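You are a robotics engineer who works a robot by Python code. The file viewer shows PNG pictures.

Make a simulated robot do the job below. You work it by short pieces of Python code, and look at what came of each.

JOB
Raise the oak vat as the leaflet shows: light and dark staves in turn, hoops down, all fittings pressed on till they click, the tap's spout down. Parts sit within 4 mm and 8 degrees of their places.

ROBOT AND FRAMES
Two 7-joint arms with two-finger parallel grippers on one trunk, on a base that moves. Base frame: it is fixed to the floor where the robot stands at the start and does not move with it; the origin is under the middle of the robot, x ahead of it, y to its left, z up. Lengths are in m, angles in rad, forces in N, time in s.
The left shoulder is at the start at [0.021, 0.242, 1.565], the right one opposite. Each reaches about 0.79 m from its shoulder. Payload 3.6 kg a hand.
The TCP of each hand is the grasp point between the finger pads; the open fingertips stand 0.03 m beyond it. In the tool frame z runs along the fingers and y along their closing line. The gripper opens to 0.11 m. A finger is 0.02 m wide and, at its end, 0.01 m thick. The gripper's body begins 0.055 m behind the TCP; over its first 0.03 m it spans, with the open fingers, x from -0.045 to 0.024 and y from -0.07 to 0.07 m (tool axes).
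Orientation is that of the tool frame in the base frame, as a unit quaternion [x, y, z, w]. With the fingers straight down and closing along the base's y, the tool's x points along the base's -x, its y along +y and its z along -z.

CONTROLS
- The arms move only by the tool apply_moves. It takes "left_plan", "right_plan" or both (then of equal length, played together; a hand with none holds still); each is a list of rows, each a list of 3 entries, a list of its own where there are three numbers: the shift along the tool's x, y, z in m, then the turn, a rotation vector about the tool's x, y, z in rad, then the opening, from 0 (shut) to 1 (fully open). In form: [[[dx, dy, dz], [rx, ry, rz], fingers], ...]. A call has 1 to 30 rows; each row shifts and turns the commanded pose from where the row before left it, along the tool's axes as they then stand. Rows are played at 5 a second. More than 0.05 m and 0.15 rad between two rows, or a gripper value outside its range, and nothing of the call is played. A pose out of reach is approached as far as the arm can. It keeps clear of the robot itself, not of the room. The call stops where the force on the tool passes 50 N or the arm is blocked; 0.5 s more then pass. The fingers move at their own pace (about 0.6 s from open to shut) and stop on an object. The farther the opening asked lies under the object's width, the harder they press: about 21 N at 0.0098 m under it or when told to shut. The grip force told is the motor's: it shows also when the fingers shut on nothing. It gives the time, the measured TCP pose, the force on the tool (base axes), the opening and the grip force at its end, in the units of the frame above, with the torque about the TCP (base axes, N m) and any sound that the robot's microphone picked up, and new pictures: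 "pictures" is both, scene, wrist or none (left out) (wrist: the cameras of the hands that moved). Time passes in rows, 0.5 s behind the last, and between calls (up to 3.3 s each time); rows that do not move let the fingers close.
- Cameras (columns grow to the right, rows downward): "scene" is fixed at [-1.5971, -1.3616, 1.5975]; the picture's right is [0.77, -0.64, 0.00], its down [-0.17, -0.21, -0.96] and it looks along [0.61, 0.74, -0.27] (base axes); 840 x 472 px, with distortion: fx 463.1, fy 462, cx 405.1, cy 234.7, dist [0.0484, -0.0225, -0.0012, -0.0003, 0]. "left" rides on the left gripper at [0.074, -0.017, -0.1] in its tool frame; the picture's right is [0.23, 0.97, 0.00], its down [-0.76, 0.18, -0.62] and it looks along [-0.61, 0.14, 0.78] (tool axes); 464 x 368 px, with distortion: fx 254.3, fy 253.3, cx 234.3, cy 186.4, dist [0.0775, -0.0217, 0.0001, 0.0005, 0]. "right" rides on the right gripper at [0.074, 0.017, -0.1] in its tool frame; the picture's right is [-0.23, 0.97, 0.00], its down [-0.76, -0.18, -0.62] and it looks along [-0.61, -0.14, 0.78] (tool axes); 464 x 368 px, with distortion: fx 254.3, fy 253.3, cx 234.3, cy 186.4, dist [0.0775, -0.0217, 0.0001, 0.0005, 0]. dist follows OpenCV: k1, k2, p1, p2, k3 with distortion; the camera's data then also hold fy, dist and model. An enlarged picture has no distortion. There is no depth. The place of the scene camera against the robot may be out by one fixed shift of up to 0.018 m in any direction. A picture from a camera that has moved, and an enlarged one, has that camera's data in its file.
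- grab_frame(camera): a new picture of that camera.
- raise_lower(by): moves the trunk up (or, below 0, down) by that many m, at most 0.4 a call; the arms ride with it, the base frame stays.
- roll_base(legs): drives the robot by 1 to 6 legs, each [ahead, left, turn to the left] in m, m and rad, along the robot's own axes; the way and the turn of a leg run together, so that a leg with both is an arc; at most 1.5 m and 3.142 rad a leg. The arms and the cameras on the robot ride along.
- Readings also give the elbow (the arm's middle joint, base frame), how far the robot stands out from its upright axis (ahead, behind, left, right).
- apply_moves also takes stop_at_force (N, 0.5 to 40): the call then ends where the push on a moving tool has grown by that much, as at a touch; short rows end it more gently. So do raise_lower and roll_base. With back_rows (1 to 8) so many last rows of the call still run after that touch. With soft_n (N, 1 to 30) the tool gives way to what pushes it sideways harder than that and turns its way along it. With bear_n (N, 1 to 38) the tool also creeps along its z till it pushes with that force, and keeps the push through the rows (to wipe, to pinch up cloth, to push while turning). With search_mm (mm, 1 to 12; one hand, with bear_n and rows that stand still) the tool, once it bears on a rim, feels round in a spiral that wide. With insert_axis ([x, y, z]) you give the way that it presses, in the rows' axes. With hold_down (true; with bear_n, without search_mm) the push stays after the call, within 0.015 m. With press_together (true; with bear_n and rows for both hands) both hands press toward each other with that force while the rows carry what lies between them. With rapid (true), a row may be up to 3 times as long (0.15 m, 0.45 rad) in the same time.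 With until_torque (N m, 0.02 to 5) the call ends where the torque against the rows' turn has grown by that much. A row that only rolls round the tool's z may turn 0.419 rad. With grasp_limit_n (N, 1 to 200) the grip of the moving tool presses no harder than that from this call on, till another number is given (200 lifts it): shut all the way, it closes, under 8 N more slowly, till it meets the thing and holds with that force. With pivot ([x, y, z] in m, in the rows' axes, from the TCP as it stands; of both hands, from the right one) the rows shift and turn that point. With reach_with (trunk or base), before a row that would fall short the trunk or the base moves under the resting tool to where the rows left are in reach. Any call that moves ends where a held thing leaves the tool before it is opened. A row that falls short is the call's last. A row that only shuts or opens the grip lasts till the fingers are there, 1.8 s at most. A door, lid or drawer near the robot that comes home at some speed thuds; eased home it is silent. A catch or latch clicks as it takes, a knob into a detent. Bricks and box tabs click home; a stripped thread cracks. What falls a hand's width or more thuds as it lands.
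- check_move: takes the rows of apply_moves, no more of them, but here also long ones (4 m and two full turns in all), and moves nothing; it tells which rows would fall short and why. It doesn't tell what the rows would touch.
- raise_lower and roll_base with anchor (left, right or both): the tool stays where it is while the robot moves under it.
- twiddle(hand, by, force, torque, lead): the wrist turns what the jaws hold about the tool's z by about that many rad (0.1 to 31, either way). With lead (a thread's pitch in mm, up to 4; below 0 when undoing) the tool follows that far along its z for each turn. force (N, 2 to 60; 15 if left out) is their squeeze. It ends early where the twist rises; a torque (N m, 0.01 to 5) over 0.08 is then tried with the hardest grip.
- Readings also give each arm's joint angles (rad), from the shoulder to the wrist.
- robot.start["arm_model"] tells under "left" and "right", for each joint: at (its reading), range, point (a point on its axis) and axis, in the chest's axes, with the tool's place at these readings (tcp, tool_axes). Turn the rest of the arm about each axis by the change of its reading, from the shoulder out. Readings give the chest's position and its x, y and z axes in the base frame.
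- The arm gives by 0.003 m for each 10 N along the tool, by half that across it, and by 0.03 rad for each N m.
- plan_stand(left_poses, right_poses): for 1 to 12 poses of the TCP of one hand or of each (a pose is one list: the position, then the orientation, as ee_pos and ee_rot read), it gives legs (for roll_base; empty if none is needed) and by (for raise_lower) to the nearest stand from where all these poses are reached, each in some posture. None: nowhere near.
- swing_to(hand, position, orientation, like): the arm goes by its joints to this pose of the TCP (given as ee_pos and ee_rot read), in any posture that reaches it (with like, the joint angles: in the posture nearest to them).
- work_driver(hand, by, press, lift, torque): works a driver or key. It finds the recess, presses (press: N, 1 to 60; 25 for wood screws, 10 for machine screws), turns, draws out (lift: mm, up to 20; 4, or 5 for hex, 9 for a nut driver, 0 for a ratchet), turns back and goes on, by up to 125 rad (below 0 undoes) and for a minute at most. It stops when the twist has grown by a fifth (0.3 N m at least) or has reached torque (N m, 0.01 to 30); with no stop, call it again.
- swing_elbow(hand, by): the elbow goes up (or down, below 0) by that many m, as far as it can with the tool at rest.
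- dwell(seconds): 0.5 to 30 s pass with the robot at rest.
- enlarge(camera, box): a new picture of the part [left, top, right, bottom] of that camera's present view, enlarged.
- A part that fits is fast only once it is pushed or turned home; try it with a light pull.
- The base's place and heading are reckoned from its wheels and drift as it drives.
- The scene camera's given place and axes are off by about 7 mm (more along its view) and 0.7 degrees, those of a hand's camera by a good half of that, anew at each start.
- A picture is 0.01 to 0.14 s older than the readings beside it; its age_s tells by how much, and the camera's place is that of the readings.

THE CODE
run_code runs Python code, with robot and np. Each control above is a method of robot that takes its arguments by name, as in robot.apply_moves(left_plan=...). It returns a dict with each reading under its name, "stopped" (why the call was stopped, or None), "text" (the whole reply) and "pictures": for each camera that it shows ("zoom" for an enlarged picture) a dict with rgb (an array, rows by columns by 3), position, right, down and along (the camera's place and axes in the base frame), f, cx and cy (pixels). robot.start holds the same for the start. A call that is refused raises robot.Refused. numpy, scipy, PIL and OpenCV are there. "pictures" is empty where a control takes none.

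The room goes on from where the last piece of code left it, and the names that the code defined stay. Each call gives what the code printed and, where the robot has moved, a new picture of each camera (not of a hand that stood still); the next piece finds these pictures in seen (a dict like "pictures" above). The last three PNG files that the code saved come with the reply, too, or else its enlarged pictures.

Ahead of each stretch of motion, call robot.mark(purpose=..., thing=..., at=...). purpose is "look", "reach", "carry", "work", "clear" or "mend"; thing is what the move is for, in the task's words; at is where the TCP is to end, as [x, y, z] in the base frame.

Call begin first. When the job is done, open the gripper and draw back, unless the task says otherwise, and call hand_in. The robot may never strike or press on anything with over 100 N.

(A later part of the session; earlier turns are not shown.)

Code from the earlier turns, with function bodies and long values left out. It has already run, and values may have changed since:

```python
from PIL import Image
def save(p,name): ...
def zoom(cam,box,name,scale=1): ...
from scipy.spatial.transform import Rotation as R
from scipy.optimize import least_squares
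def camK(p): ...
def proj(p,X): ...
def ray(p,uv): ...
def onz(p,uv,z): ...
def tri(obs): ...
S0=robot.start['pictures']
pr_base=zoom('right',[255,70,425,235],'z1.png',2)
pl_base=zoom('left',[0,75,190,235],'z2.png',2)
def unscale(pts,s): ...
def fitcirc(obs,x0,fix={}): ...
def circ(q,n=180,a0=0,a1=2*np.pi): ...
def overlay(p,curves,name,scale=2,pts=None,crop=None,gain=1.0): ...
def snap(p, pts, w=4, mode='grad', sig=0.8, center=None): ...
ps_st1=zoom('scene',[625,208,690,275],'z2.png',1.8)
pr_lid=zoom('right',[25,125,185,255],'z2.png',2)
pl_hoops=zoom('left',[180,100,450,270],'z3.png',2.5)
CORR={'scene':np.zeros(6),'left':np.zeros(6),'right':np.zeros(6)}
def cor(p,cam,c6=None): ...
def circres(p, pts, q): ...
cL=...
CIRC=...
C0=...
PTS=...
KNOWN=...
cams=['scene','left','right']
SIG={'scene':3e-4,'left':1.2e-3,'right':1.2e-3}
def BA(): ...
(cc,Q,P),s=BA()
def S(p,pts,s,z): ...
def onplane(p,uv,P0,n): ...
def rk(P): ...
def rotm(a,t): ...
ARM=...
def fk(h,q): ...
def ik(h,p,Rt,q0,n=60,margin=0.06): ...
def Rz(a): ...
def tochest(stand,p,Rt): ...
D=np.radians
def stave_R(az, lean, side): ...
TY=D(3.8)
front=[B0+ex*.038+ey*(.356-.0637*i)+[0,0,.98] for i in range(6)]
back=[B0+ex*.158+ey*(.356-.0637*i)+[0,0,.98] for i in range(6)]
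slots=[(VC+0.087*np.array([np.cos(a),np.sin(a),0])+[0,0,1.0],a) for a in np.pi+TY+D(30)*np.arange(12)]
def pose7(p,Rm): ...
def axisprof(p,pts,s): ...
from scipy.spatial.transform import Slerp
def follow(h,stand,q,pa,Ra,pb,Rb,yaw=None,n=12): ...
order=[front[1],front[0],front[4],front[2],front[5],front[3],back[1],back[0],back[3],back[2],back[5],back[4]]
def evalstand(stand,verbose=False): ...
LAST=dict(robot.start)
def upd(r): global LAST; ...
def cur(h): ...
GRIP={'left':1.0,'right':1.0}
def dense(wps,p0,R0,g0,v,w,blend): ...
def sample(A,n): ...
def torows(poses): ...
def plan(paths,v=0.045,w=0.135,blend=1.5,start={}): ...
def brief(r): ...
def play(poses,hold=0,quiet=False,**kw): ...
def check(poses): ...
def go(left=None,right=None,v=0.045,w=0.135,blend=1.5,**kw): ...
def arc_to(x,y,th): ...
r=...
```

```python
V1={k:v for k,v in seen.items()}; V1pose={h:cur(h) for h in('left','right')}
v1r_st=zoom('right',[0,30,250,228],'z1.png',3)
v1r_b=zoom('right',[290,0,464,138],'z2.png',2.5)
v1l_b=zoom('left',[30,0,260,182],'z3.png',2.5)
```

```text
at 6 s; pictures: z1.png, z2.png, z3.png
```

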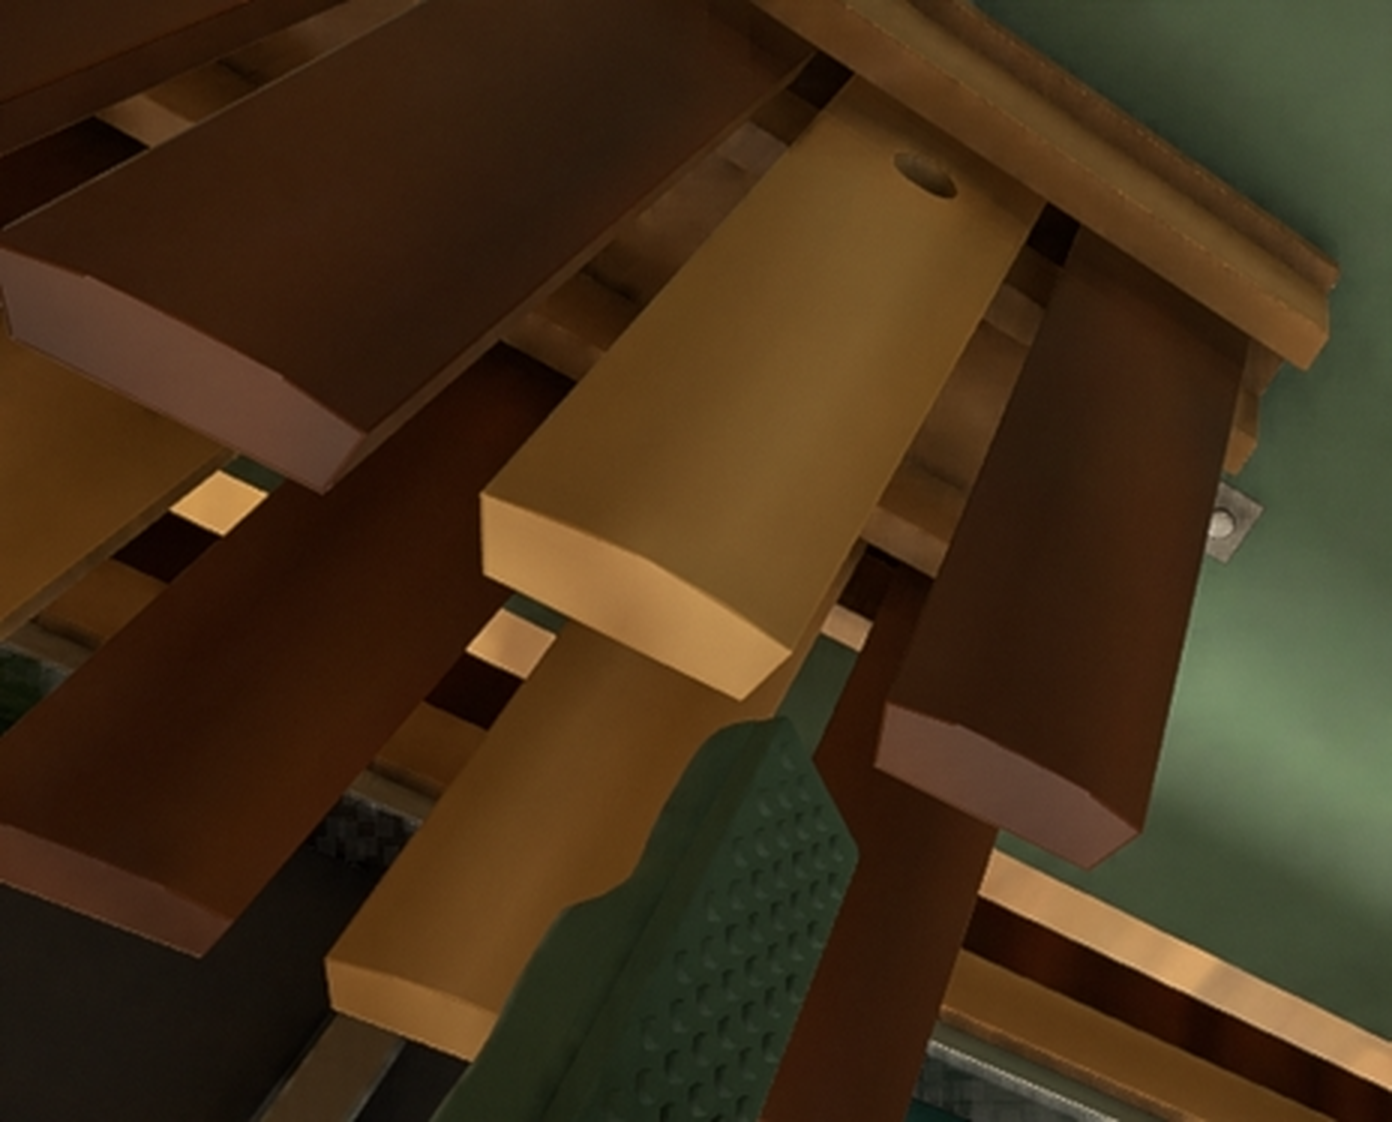

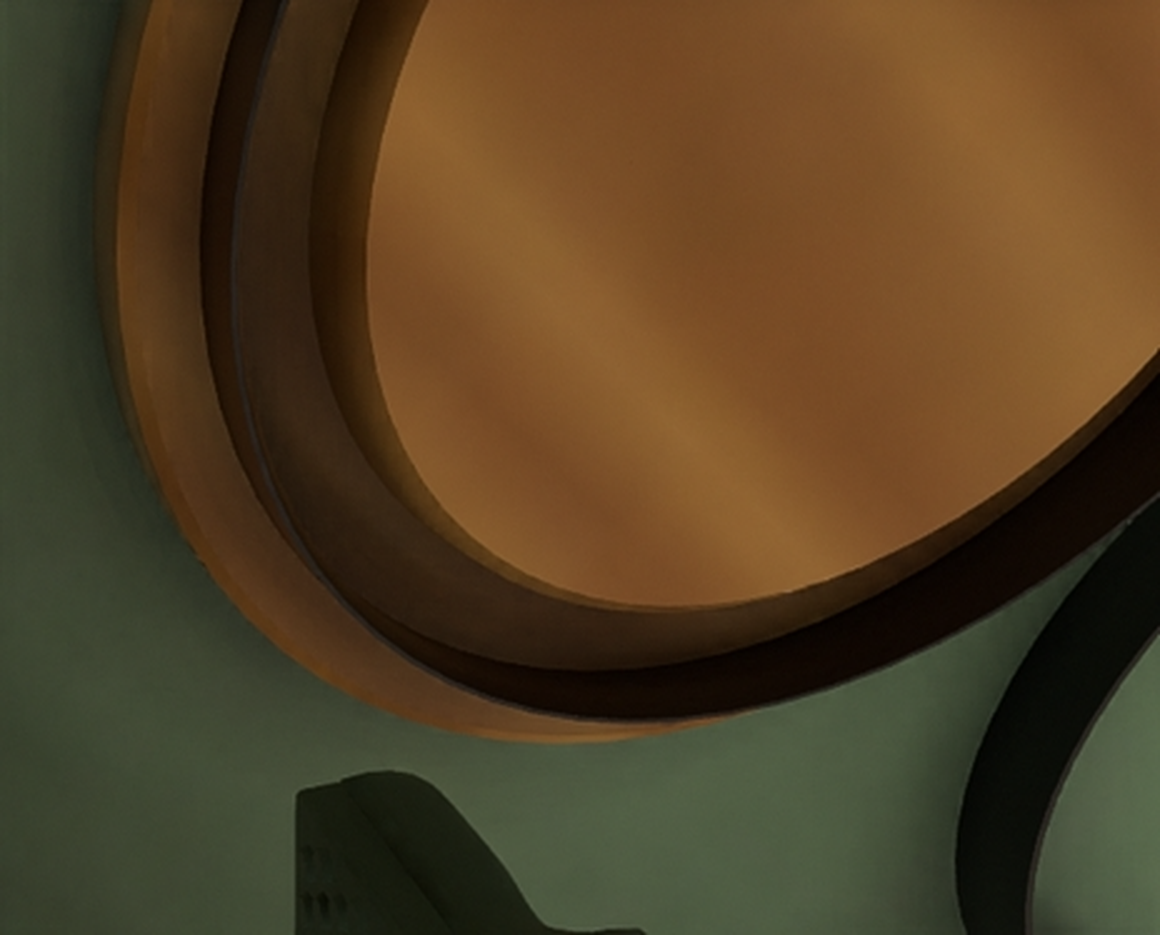

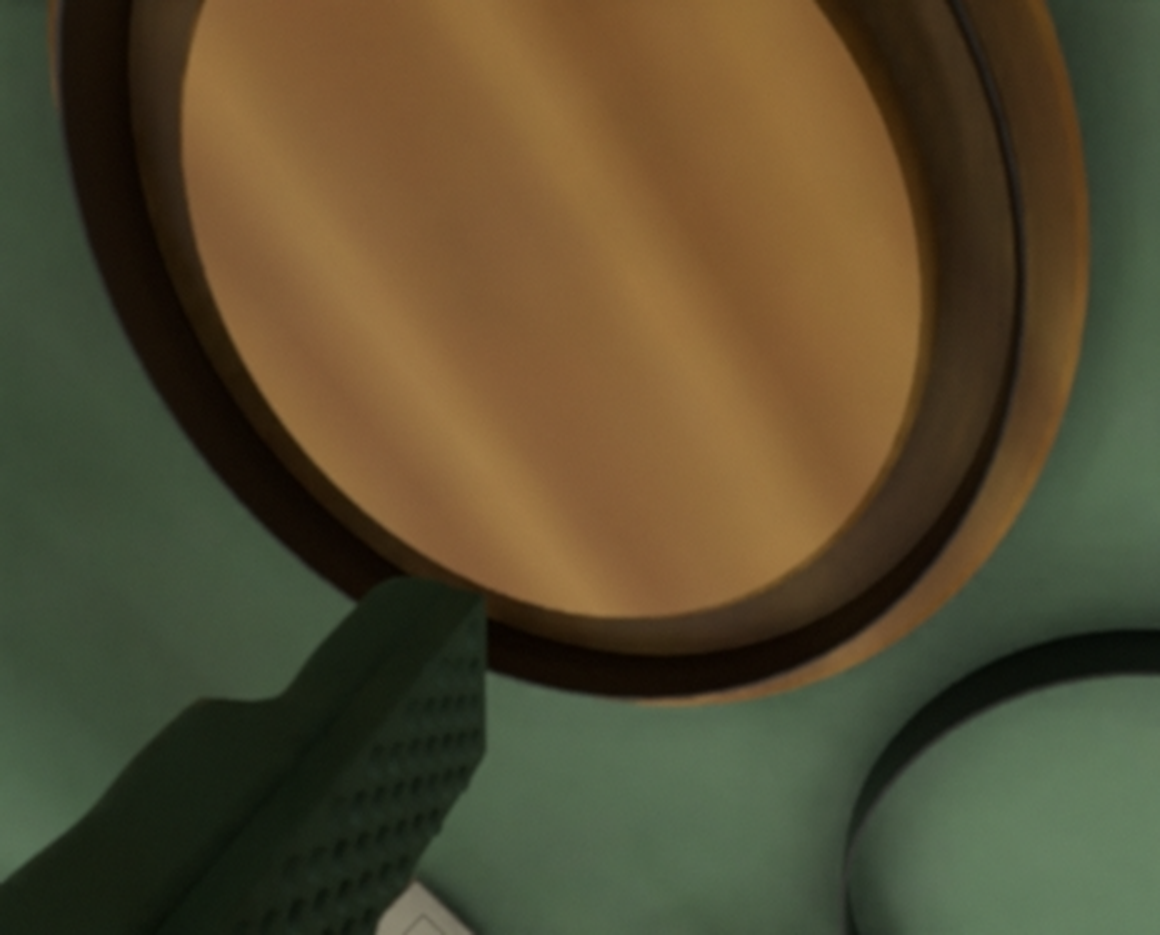

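```python
v1s_leaf=zoom('scene',[515,190,590,250],'z1.png',2)
v1l_h=zoom('left',[150,110,340,262],'z2.png',2.5)
v1s_left=zoom('scene',[470,225,570,270],'z3.png',1.8)
```

```text
at 6 s; pictures: z1.png, z2.png, z3.png
```

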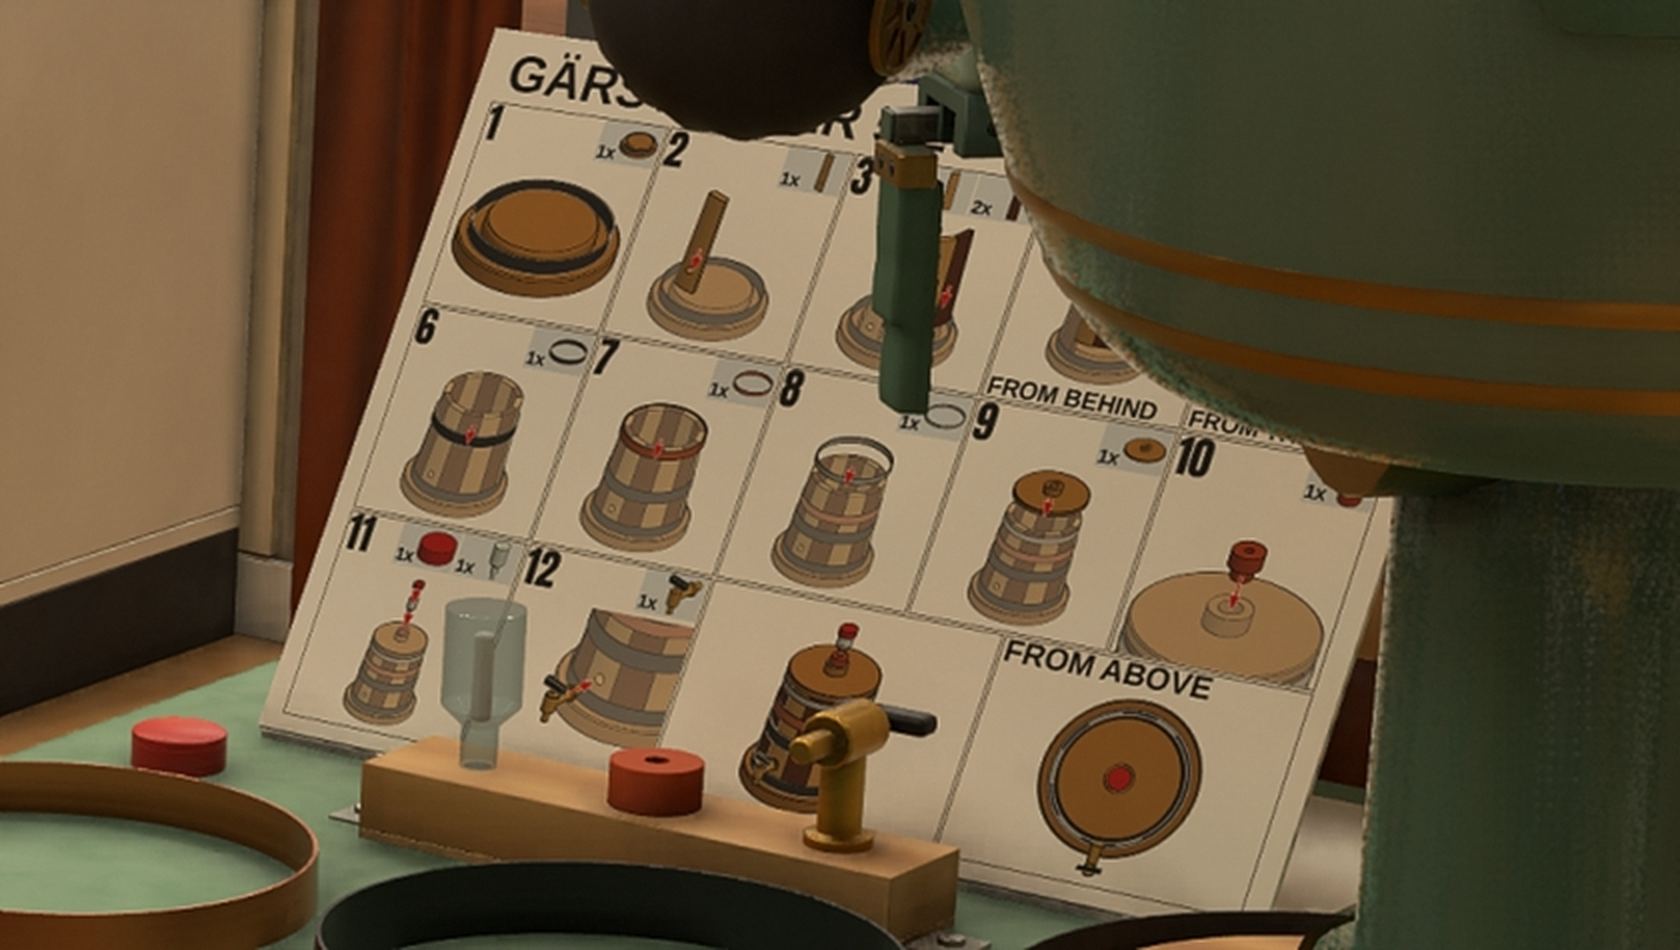

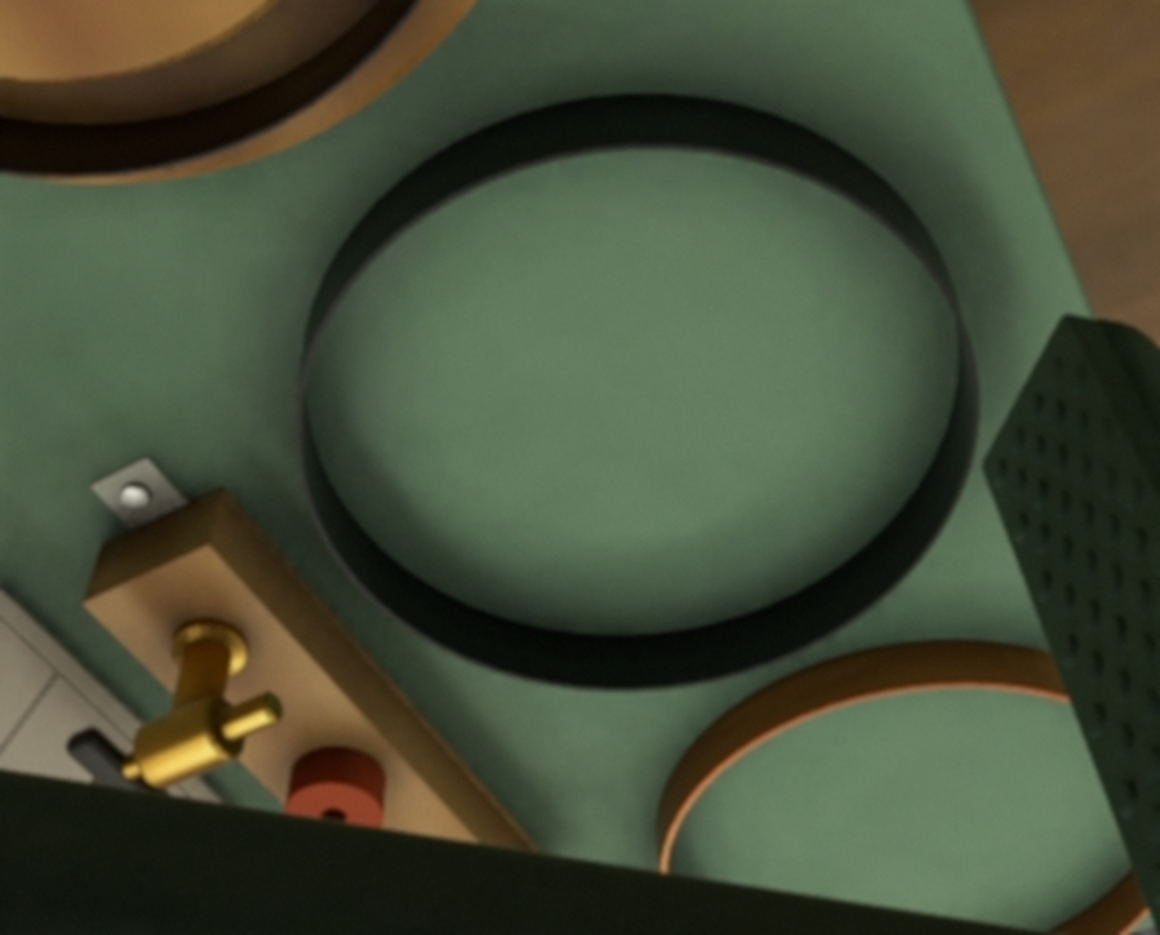

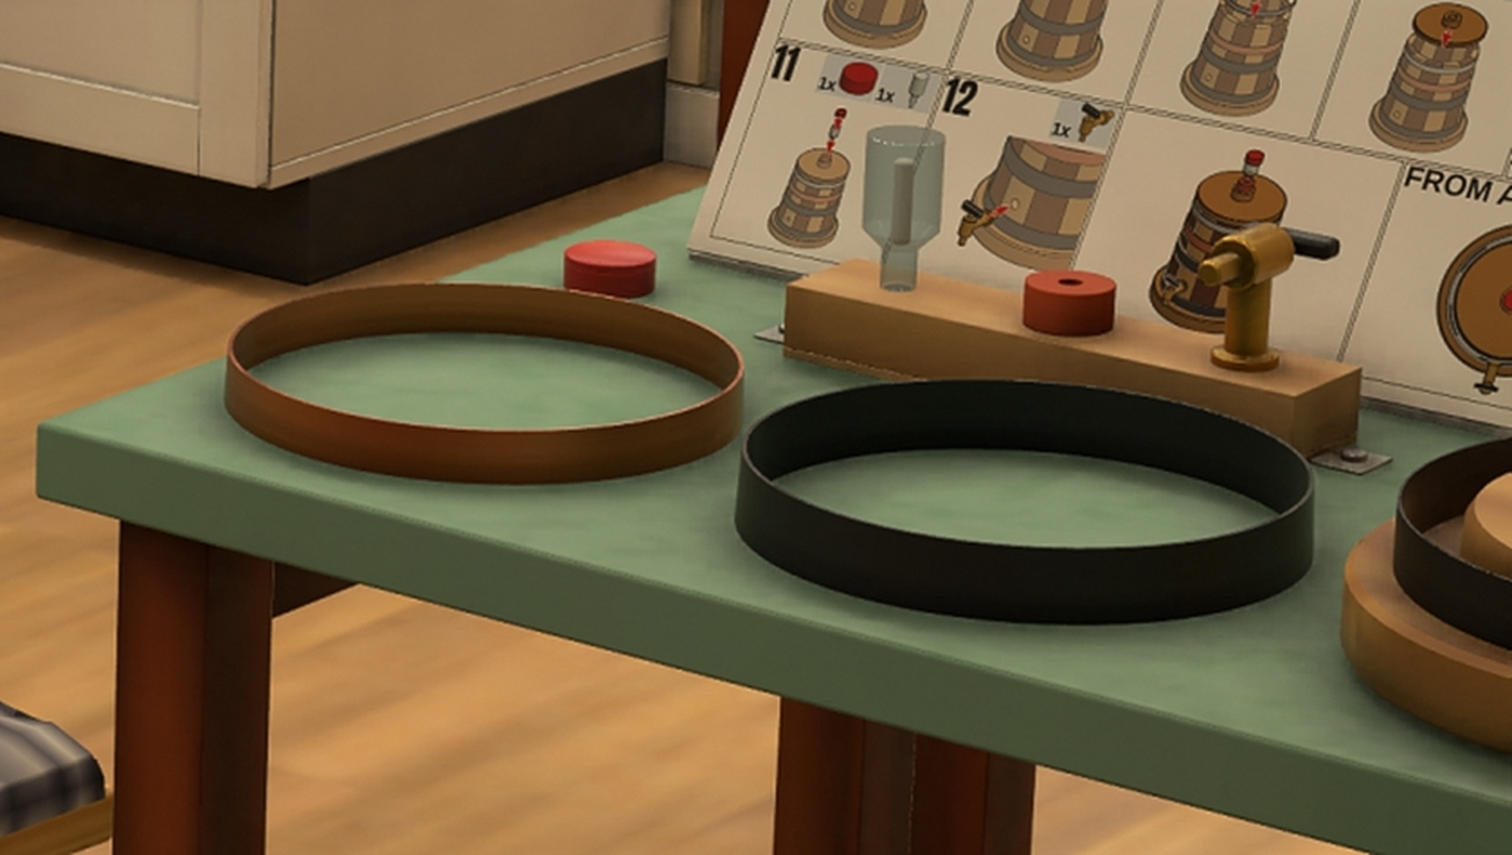

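```python
def toolcam(h):
    # nominal camera in the tool frame
    p=S0[h]; x=np.array(robot.start[h+'_ee_pos']); Rm=R.from_quat(robot.start[h+'_ee_rot']).as_matrix()
    return Rm.T@(np.array(p['position'])-x),np.array([Rm.T@np.array(p[k]) for k in('right','down','along')])
TC={h:toolcam(h) for h in('left','right')}; print(TC)
def intool(p,h):
    q=dict(p); q['position']=TC[h][0]; q['right'],q['down'],q['along']=TC[h][1]; return q
def shifted(p,o):
    M=Rz(o[2]); q=dict(p); piv=np.array([.6,-.2,0]); q['position']=M@(np.array(p['position'])-piv)+piv+[o[0],o[1],0]
    for k in('right','down','along'): q[k]=M@np.array(p[k])
    return q
FING=[('right',pr_base,2,(435,220),1,1),('right',pr_base,2,(436,352),-1,1),('right',v1r_b,2.5,(297,792),1,1),('right',pr_lid,2,(678,187),1,-1),('right',pr_lid,2,(748,322),-1,-1),('right',v1r_st,3,(781,716),1,-1),('right',v1r_st,3,(858,855),-1,-1),
      ('left',pl_base,2,(572,201),1,-1),('left',pl_base,2,(574,345),-1,-1),('left',v1l_b,2.5,(485,596),1,-1),('left',v1l_b,2.5,(486,748),-1,-1),('left',pl_hoops,2.5,(641,362),1,1),('left',pl_hoops,2.5,(579,470),-1,1),('left',v1l_h,2.5,(1067,315),1,1),('left',v1l_h,2.5,(983,467),-1,1)]
for h,p,s,uv,sx,sy in FING:
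    print(h,sx,sy,onplane(intool(p,h),unscale([uv],s),np.array([0,sy*.055,0]),np.array([0,1.,0]))[0])
OC={k:[(c,0,p,pts) for c,p,pts in v] for k,v in CIRC.items()}; OP={k:[(c,0,p,pts) for c,p,pts in v] for k,v in PTS.items()}
OC['disc']+=[('right',1,v1r_b,snap(v1r_b,unscale([(424,8),(390,100),(368,220),(372,340),(405,450),(470,535),(560,587),(680,606),(800,590),(920,541),(1030,470),(1140,370)],2.5),2)),
             ('left',1,v1l_b,snap(v1l_b,unscale([(203,10),(182,120),(200,250),(260,390),(350,500),(430,560),(520,602),(630,617),(740,600),(830,540),(895,440),(921,310),(905,180),(865,75),(825,10)],2.5),2))]
OC['h0']+=[('right',1,v1r_b,snap(v1r_b,unscale([(282,8),(250,120),(236,260),(248,400),(285,520),(360,620),(460,685),(600,718)],2.5),2,'ridge')),
           ('left',1,v1l_b,unscale([(60,60),(80,200),(140,360),(240,500),(340,592),(520,682),(650,698),(780,678),(900,595),(985,470),(1022,300),(1008,140),(962,15)],2.5))]
OC['black']+=[('left',1,v1l_h,unscale([(303,380),(345,285),(470,185),(650,146),(830,185),(935,265),(976,400),(940,520),(830,630),(620,688),(440,645),(335,540)],2.5))]
OC['copper']=[('left',0,pl_hoops,cL),('left',1,v1l_h,snap(v1l_h,unscale([(665,865),(690,800),(760,737),(860,697),(960,685),(1060,697)],2.5),2,'ridge')),
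              ('scene',0,v1s_left,snap(v1s_left,unscale([(229,345),(270,308),(400,284),(550,293),(680,326),(742,372),(700,408),(550,431),(400,424),(280,390)],1.8),2))]
C0.update(Q); C0['copper']=[.52,.325,.776,.098]
OP['screw']+=[('left',1,v1l_h,unscale([(134,496)],2.5))]
OP['blkA']+=[('left',1,v1l_h,unscale([(210,545)],2.5))]
OP['bung']+=[('left',1,v1l_h,unscale([(335,817)],2.5))]
OP['rackA']+=[('right',1,v1r_st,unscale([(1338,266)],3))]
OP['hole']=[('right',1,v1r_st,unscale([(926,175)],3)),('scene',0,ps_st1,unscale([(647,589)],1.8))]
# outer top corners: L = towards +y, R = towards -y
OP['F1L']=[('right',1,v1r_st,unscale([(1141,832)],3)),('scene',0,ps_st1,unscale([(489,125)],1.8))]
OP['F1R']=[('right',1,v1r_st,unscale([(887,703)],3)),('scene',0,ps_st1,unscale([(614,141)],1.8))]
OP['F2L']=[('right',1,v1r_st,unscale([(792,652)],3)),('scene',0,ps_st1,unscale([(656,150)],1.8))]
OP['F2R']=[('right',1,v1r_st,unscale([(482,492)],3)),('scene',0,ps_st1,unscale([(786,167)],1.8))]
OP['F3L']=[('right',1,v1r_st,unscale([(366,435)],3)),('scene',0,ps_st1,unscale([(830,178)],1.8))]
OP['B2R']=[('right',1,v1r_st,unscale([(327,958)],3)),('scene',0,ps_st1,unscale([(886,116)],1.8))]
OP['B3L']=[('right',1,v1r_st,unscale([(236,921)],3)),('scene',0,ps_st1,unscale([(927,127)],1.8))]
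OFF={0:np.zeros(3),1:np.zeros(3)}; REF=1; FG=np.array([.01,.055,.03])
def W(p,cam,st=None): return shifted(cor(p,cam),OFF[(0 if cam=='scene' else REF) if st is None else st])
def BA2(verbose=True):
    global FG
    ck=list(OC);pk=list(OP);sk=[k for k in OFF if k!=REF]
    x0=np.r_[np.concatenate([CORR[c] for c in cams]),np.concatenate([OFF[k] for k in sk]),FG,np.concatenate([C0[k] for k in ck]),np.concatenate([tri([(W(p,c,st),uv) for c,st,p,uv in OP[k]])[0] for k in pk])]
    def un(x):
        cc={c:x[6*i:6*i+6] for i,c in enumerate(cams)}; o=18
        of={k:x[o+3*i:o+3*i+3] for i,k in enumerate(sk)}; of[REF]=np.zeros(3); o+=3*len(sk); fg=x[o:o+3]; o+=3
        Q={k:x[o+4*i:o+4*i+4] for i,k in enumerate(ck)}; o+=4*len(ck)
        P={k:x[o+3*i:o+3*i+3] for i,k in enumerate(pk)}; return cc,of,fg,Q,P
    def res(x,lab=None):
        cc,of,fg,Q,P=un(x); r=[]; cache={}
        def cm(c,st,p):
            if id(p) not in cache: cache[id(p)]=shifted(cor(p,c,cc[c]),of[st])
            return cache[id(p)]
        def add(n,v):
            r.extend(v)
            if lab is not None: lab.append((n,np.round(np.abs(v).max(),1),np.round(np.sqrt(np.mean(np.square(v))),1)))
        add('ps',cc['scene']/np.r_[[.012]*3,[.008]*3])
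        for c in('left','right'): add('p'+c,cc[c]/np.r_[[.005]*3,[.003]*3])
        for k in sk: add('off',of[k]/[.02,.02,.03])
        add('fg',(fg-[.01,.055,.03])/[.001,.0005,.001])
        for k in ck:
            for c,st,p,pts in OC[k]: add(k+c[0]+str(st),circres(cm(c,st,p),pts,Q[k])/SIG[c])
        for k in pk:
            for c,st,p,uv in OP[k]: add(k+c[0]+str(st),((proj(cm(c,st,p),P[k])-uv)/p['f']/SIG[c]/1.2).ravel())
        for c,p,uv,X in KNOWN: add('kn',((proj(cor(p,c,cc[c]),X)-uv)/p['f']/SIG[c]/2).ravel())
        for h,p,s,uv,sx,sy in FING: add('f'+h[0],((proj(cor(intool(p,h),h,cc[h]),fg*[sx,sy,1])-unscale([uv],s))/p['f']/.003).ravel())
        add('cc',(Q['disc'][:2]-Q['h0'][:2])/.0002)
        return np.array(r)
    s=least_squares(res,x0,loss='soft_l1',x_scale=0.01,max_nfev=25); cc,of,FG,Q,P=un(s.x); CORR.update(cc);OFF.update(of);C0.update(Q)
    lab=[];res(s.x,lab)
    if verbose:
        print(cc,of,FG);print(Q);print(P);print([(a,float(b),float(c)) for a,b,c in lab if c>1.0])
    return Q,P
Q,P=BA2()
```

```text
{'left': (array([ 0.0745, -0.0178, -0.1005]), array([[ 0.2269,  0.9739,  0.0005],
       [-0.7609,  0.1776, -0.6241],
       [-0.6079,  0.1413,  0.7814]])), 'right': (array([ 0.0729,  0.0185, -0.0995]), array([[-0.2281,  0.9736,  0.0012],
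       [-0.7612, -0.1775, -0.6238],
       [-0.6071, -0.1433,  0.7816]]))}
right 1 1 [0.0064 0.055  0.0284]
right -1 1 [-0.0114  0.055   0.028 ]
right 1 1 [0.0063 0.055  0.0285]
right 1 -1 [ 0.0024 -0.055   0.0365]
right -1 -1 [-0.0163 -0.055   0.0362]
right 1 -1 [ 0.0034 -0.055   0.035 ]
right -1 -1 [-0.0165 -0.055   0.0356]
left 1 -1 [ 0.0137 -0.055   0.015 ]
left -1 -1 [-0.0033 -0.055   0.0145]
left 1 -1 [ 0.0134 -0.055   0.0154]
left -1 -1 [-0.0026 -0.055   0.0147]
left 1 1 [0.0041 0.055  0.0306]
left -1 1 [-0.0162  0.055   0.0317]
left 1 1 [0.0037 0.055  0.0314]
left -1 1 [-0.0166  0.055   0.0319]
{'scene': array([ 0.0058,  0.0061, -0.021 , -0.0033,  0.0003,  0.0018]), 'left': array([-0.0121, -0.0088,  0.0101,  0.0026, -0.0011,  0.0008]), 'right': array([-0.0013,  0.0027,  0.0031, -0.002 , -0.0009, -0.0077])} {0: array([ 0.0005, -0.0093, -0.0025]), 1: array([0., 0., 0.])} [0.0094 0.0556 0.0291]
{'disc': array([ 0.5726, -0.1823,  0.8127,  0.0838]), 'h0': array([ 0.5726, -0.1821,  0.8133,  0.1085]), 'galv': array([ 0.5707, -0.4273,  0.7714,  0.0952]), 'black': array([0.5339, 0.0735, 0.7837, 0.1001]), 'lid': array([ 0.5905, -0.6323,  0.7757,  0.0948]), 'copper': array([0.5147, 0.3091, 0.7774, 0.0979])}
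{'corner': array([ 0.4594, -0.7567,  0.7543]), 'screw': array([0.6937, 0.0378, 0.7596]), 'bung': array([0.6829, 0.1595, 0.8046]), 'blkA': array([0.6656, 0.047 , 0.7881]), 'blkB': array([0.6502, 0.2663, 0.7873]), 'rackA': array([ 0.7648, -0.2989,  0.756 ]), 'hole': array([ 0.7972, -0.4011,  0.8131]), 'F1L': array([ 0.813 , -0.3103,  0.9865]), 'F1R': array([ 0.8159, -0.3586,  0.9879]), 'F2L': array([ 0.8173, -0.375 ,  0.9869]), 'F2R': array([ 0.8197, -0.4235,  0.9884]), 'F3L': array([ 0.8224, -0.4401,  0.9868]), 'B2R': array([ 0.9312, -0.4154,  0.9878]), 'B3L': array([ 0.9334, -0.4315,  0.9865])}
[('pleft', 2.4, 1.5), ('pright', 2.6, 1.1), ('discs0', 4.7, 1.7), ('h0l1', 2.2, 1.3), ('blackl0', 3.9, 1.7), ('blacks0', 2.2, 1.2), ('blackl1', 2.9, 1.4), ('lidr0', 4.3, 1.5), ('lids0', 3.6, 1.5), ('kn', 1.8, 1.3)]
at 6 s; pictures: none, as the robot has not moved
```

```python
for h in('left','right'):
    x,Rm=V1pose[h]; print(h,Rm.T@(np.array(V1[h]['position'])-x))
VC=np.r_[Q['disc'][:2],0]
def lookpose(h,C,T,off=D(24)):
    # camera at C, with T seen 'off' away from the tool's z towards its -x
    d=np.array(T,float)-C; az=np.arctan2(d[1],d[0]); el=np.arctan2(-d[2],np.hypot(d[0],d[1]))+off
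    f=np.array([np.cos(az),np.sin(az),0]); z=f*np.cos(el)-np.array([0,0,1.])*np.sin(el); x=-f*np.sin(el)-np.array([0,0,1.])*np.cos(el)
    Rm=np.c_[x,np.cross(z,x),z]; return np.array(C)-Rm@TC[h][0],Rm
a=D(135); C=VC+0.43*np.array([np.cos(a),np.sin(a),0])+[0,0,1.12]
pL,RL=lookpose('left',C,VC+[0,0,.89]); print(pL,RL)
def stand_now():
    c=LAST['chest position']; ax=LAST['chest axes'][0]; return (c[0],c[1],np.arctan2(ax[1],ax[0]),c[2])
LEAN=D(3.5); RY=D(3.9)
pR=np.array([.8225,-.399,1.045])-stave_R(np.pi+RY,LEAN,1)[:,2]*0+[.003,0,0]; RR=stave_R(np.pi+RY,LEAN,1)
x,Rm=cur('left')
pl=plan({'left':[(pL,RL,1.0)],'right':[(pR+[-.02,0,.035],RR,.6),(pR,RR,.42)]})
print(len(pl['left'])); r=check(pl)
```

```text
left [ 0.0737 -0.0168 -0.0994]
right [ 0.0745  0.0159 -0.1012]
[0.3663 0.0491 1.0864] [[-0.5583  0.7071  0.434 ]
 [ 0.5583  0.7071 -0.434 ]
 [-0.6137  0.     -0.7895]]
16
every row is in reach
at 6 s; pictures: scene
```

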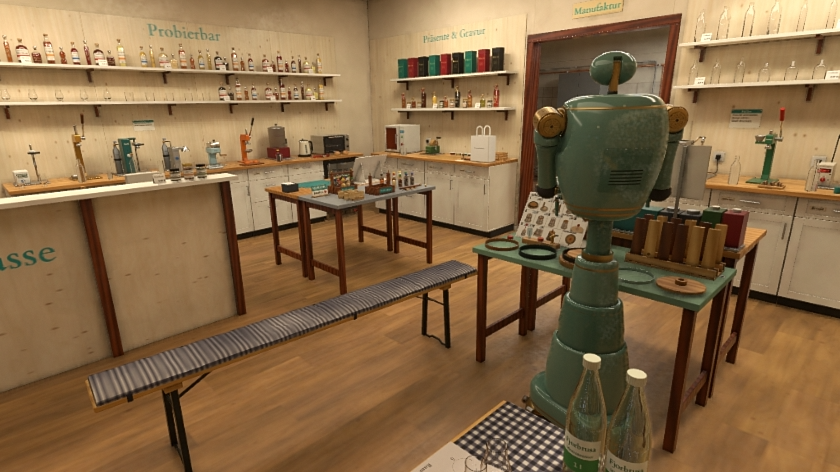

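```python
LOG=[]
def campose(p,h):
    # TCP pose from a picture's camera data
    K,d,Rm,c=camK(p); u,s,vt=np.linalg.svd(TCN[h][1]); Rt=Rm.T@(u@vt); return c-Rt@TCN[h][0],Rt
TCN={'left':(np.array([.074,-.017,-.1]),np.array([[.2275,.9738,0],[-.761,.1778,-.624],[-.6076,.142,.7815]])),
     'right':(np.array([.074,.017,-.1]),np.array([[-.2275,.9738,0],[-.761,-.1778,-.624],[-.6076,-.142,.7815]]))}
def perr(a,b): return ((a[0]-b[0])*1e3).round(1),np.degrees(R.from_matrix(a[1]@b[1].T).as_rotvec()).round(2)
robot.mark(purpose='reach',thing='light stave with the tap hole',at=list(map(float,pR)))
r=play(pl,pictures='wrist')
CMD={h:pl[h][-1][:2] for h in pl}
for h in pl:
    print(h,perr(campose(r['pictures'][h],h),CMD[h]))
    g=robot.grab_frame(camera=h); print(g.keys()); print(perr(campose(g['pictures'][h],h),CMD[h]))
print(r['chest position'])
```

```text
t=9.7 stopped=None
 left p=[0.3656 0.0488 1.0856] F=[0.4, -0.3, 0.1] M=[0.04, 0.0, 0.01] w=0.1097 gf=0.0 q=[ 0.38  0.57 -0.46  1.45  1.84 -1.74 -0.86]
 right p=[ 0.8266 -0.4007  1.0451] F=[0.4, 0.1, -0.1] M=[-0.02, 0.03, 0.02] w=0.0468 gf=0.0 q=[0.17 0.26 0.36 1.53 2.51 2.31 1.18] 
 left joints allow a turn about the tool's z of: [2.094, -4.014] | right joints allow a turn about the tool's z of: [2.269, -4.363]
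 err left [-0.7 -0.3 -0.8] mm [0.06 0.1  0.37] deg; rows 15
 err right [ 1.1 -1.7  0.1] mm [0.03 0.47 0.23] deg; rows 15
left (array([-0.5, -1. , -0.1]), array([-0.03,  0.17,  0.36]))
dict_keys(['stopped', 'text', 'taken', 'pictures'])
(array([-0.5, -1. , -0.1]), array([-0.03,  0.17,  0.36]))
right (array([ 0.1, -1.5, -1.6]), array([-0.  ,  0.43,  0.33]))
dict_keys(['stopped', 'text', 'taken', 'pictures'])
(array([ 0.1, -1.5, -1.6]), array([-0.  ,  0.43,  0.33]))
[0.2712, -0.4044, 1.4973]
at 10 s; pictures: scene, right, left
```

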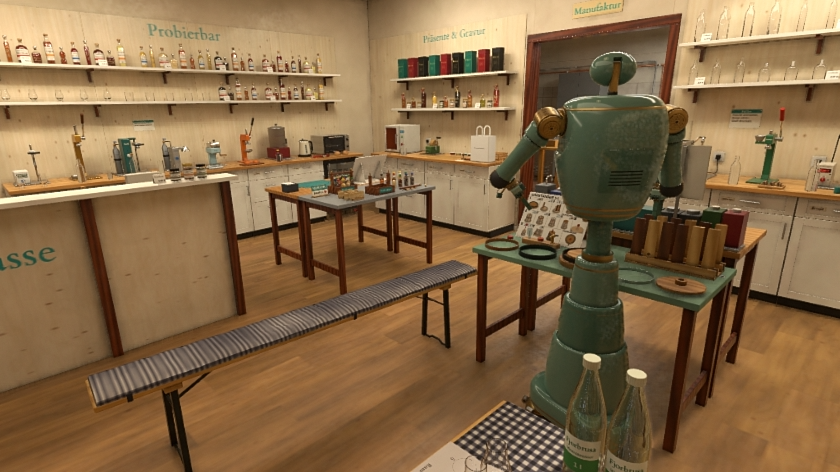

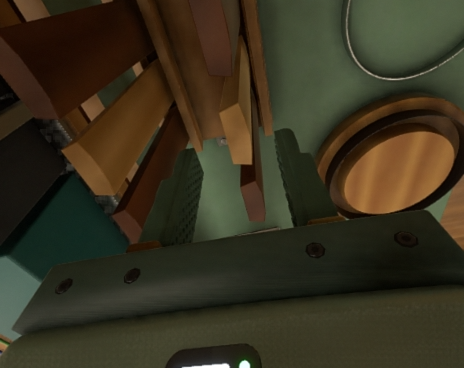

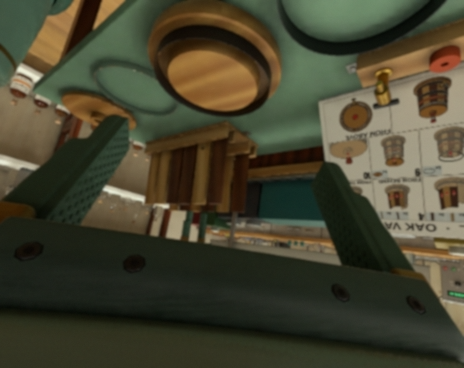

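```python
V2=dict(seen)
v2r_st=zoom('right',[165,55,325,235],'z1.png',3)
v2r_b=zoom('right',[305,90,464,225],'z2.png',2.5)
v2l_b=zoom('left',[135,0,295,127],'z3.png',2.5)
print(v2r_st['rgb'].shape)
```

```text
(374, 464, 3)
at 10 s; pictures: z1.png, z2.png, z3.png
```

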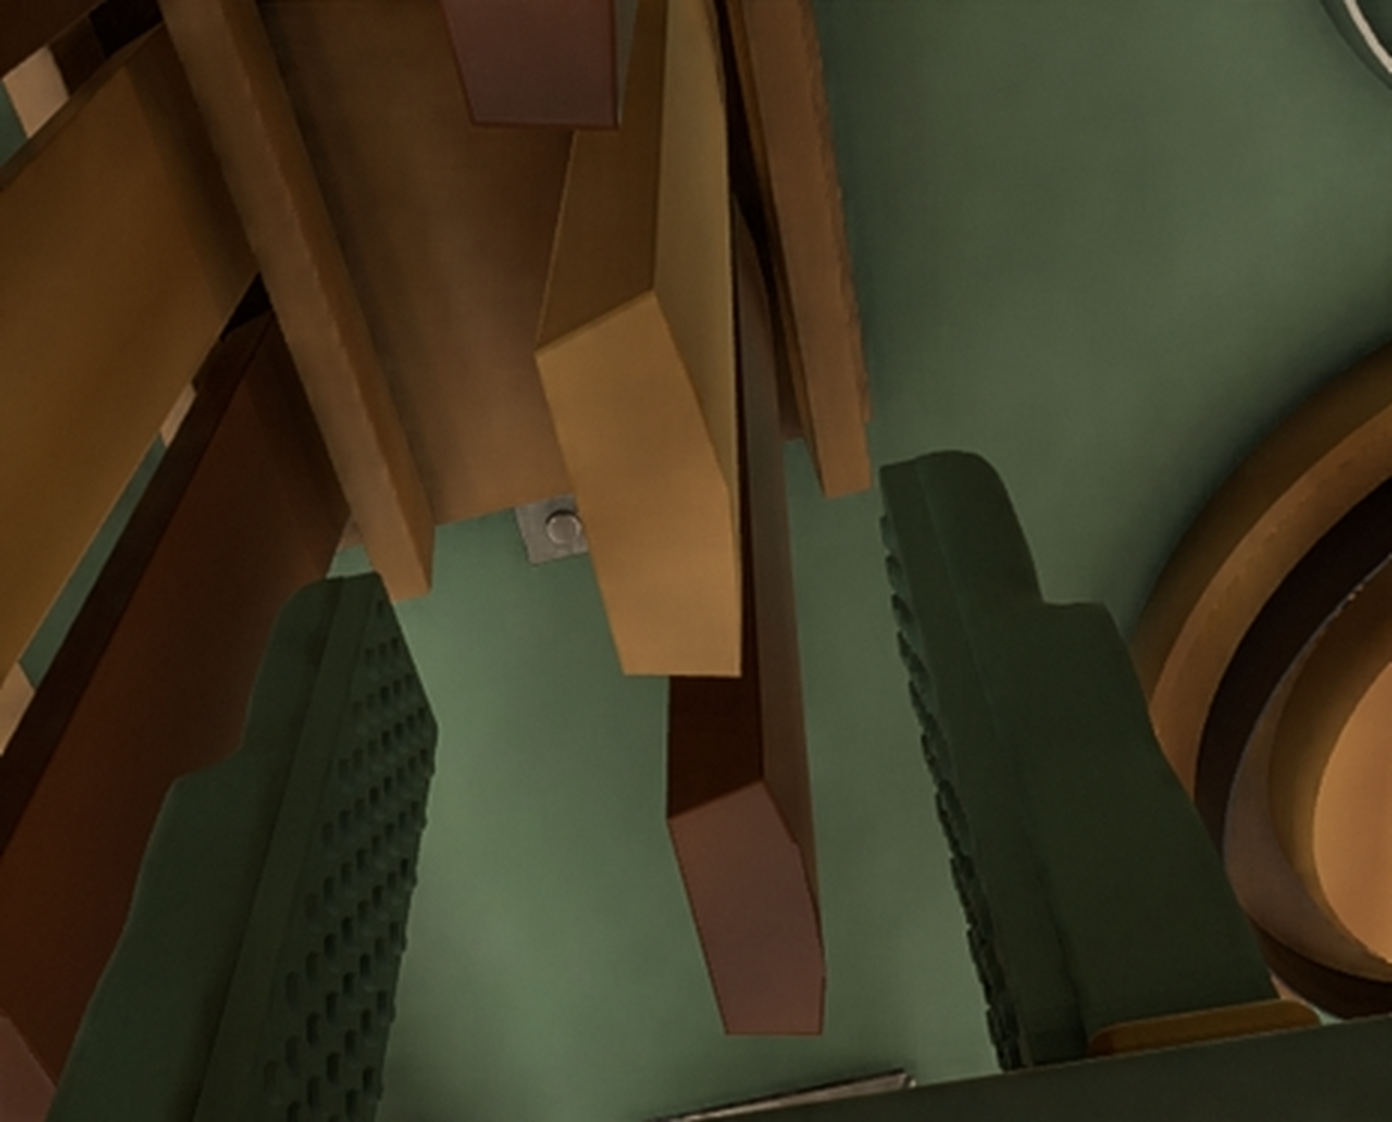

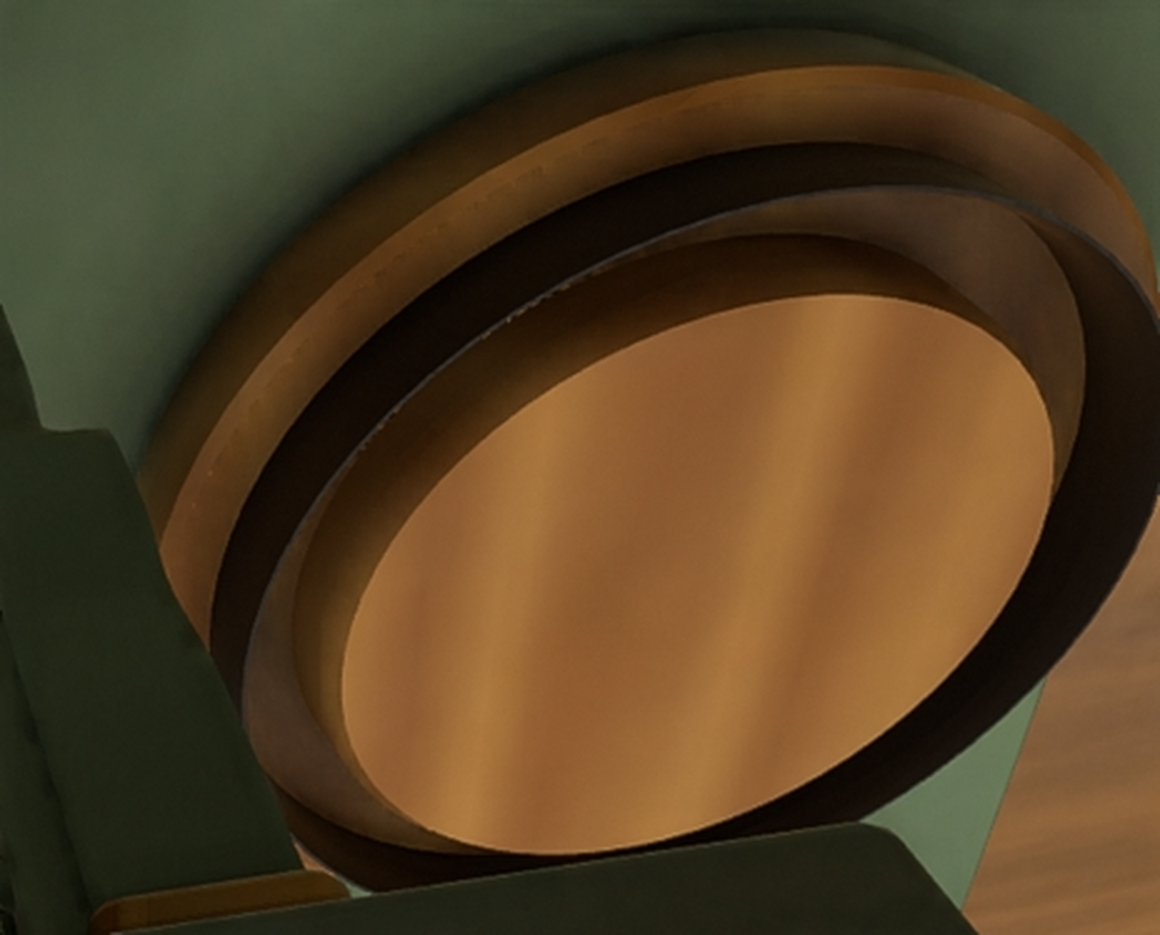

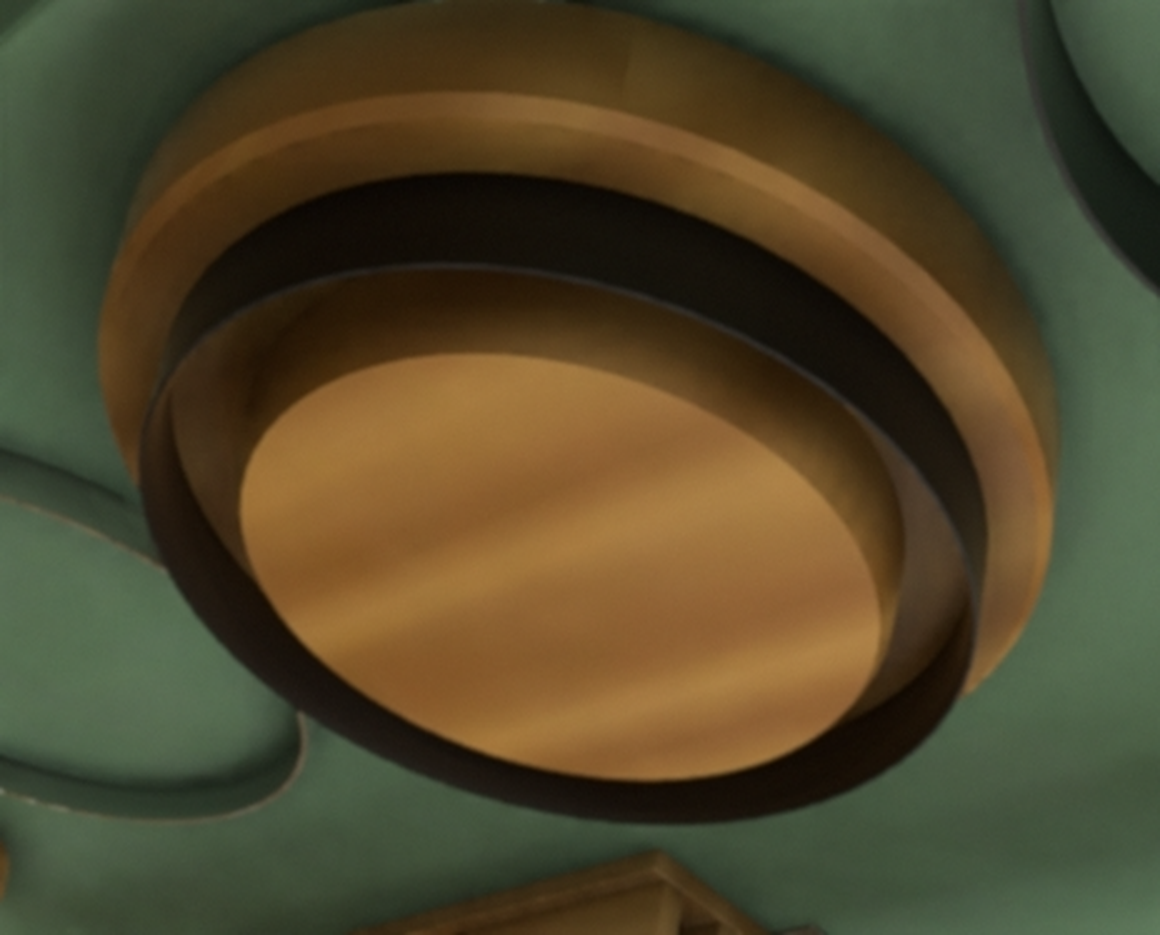

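```python
v2r_bk=zoom('right',[0,0,220,250],'z1.png',3)
p=robot.enlarge(camera='left',box=[315,80,464,240])['pictures']['zoom']; Image.fromarray(p['rgb']).rotate(180).resize((1160,935),Image.LANCZOS).save('z2.png'); v2l_leaf=p
v2r_g=zoom('right',[330,0,464,106],'z3.png',2)
```

```text
at 10 s; pictures: z1.png, z2.png, z3.png
```

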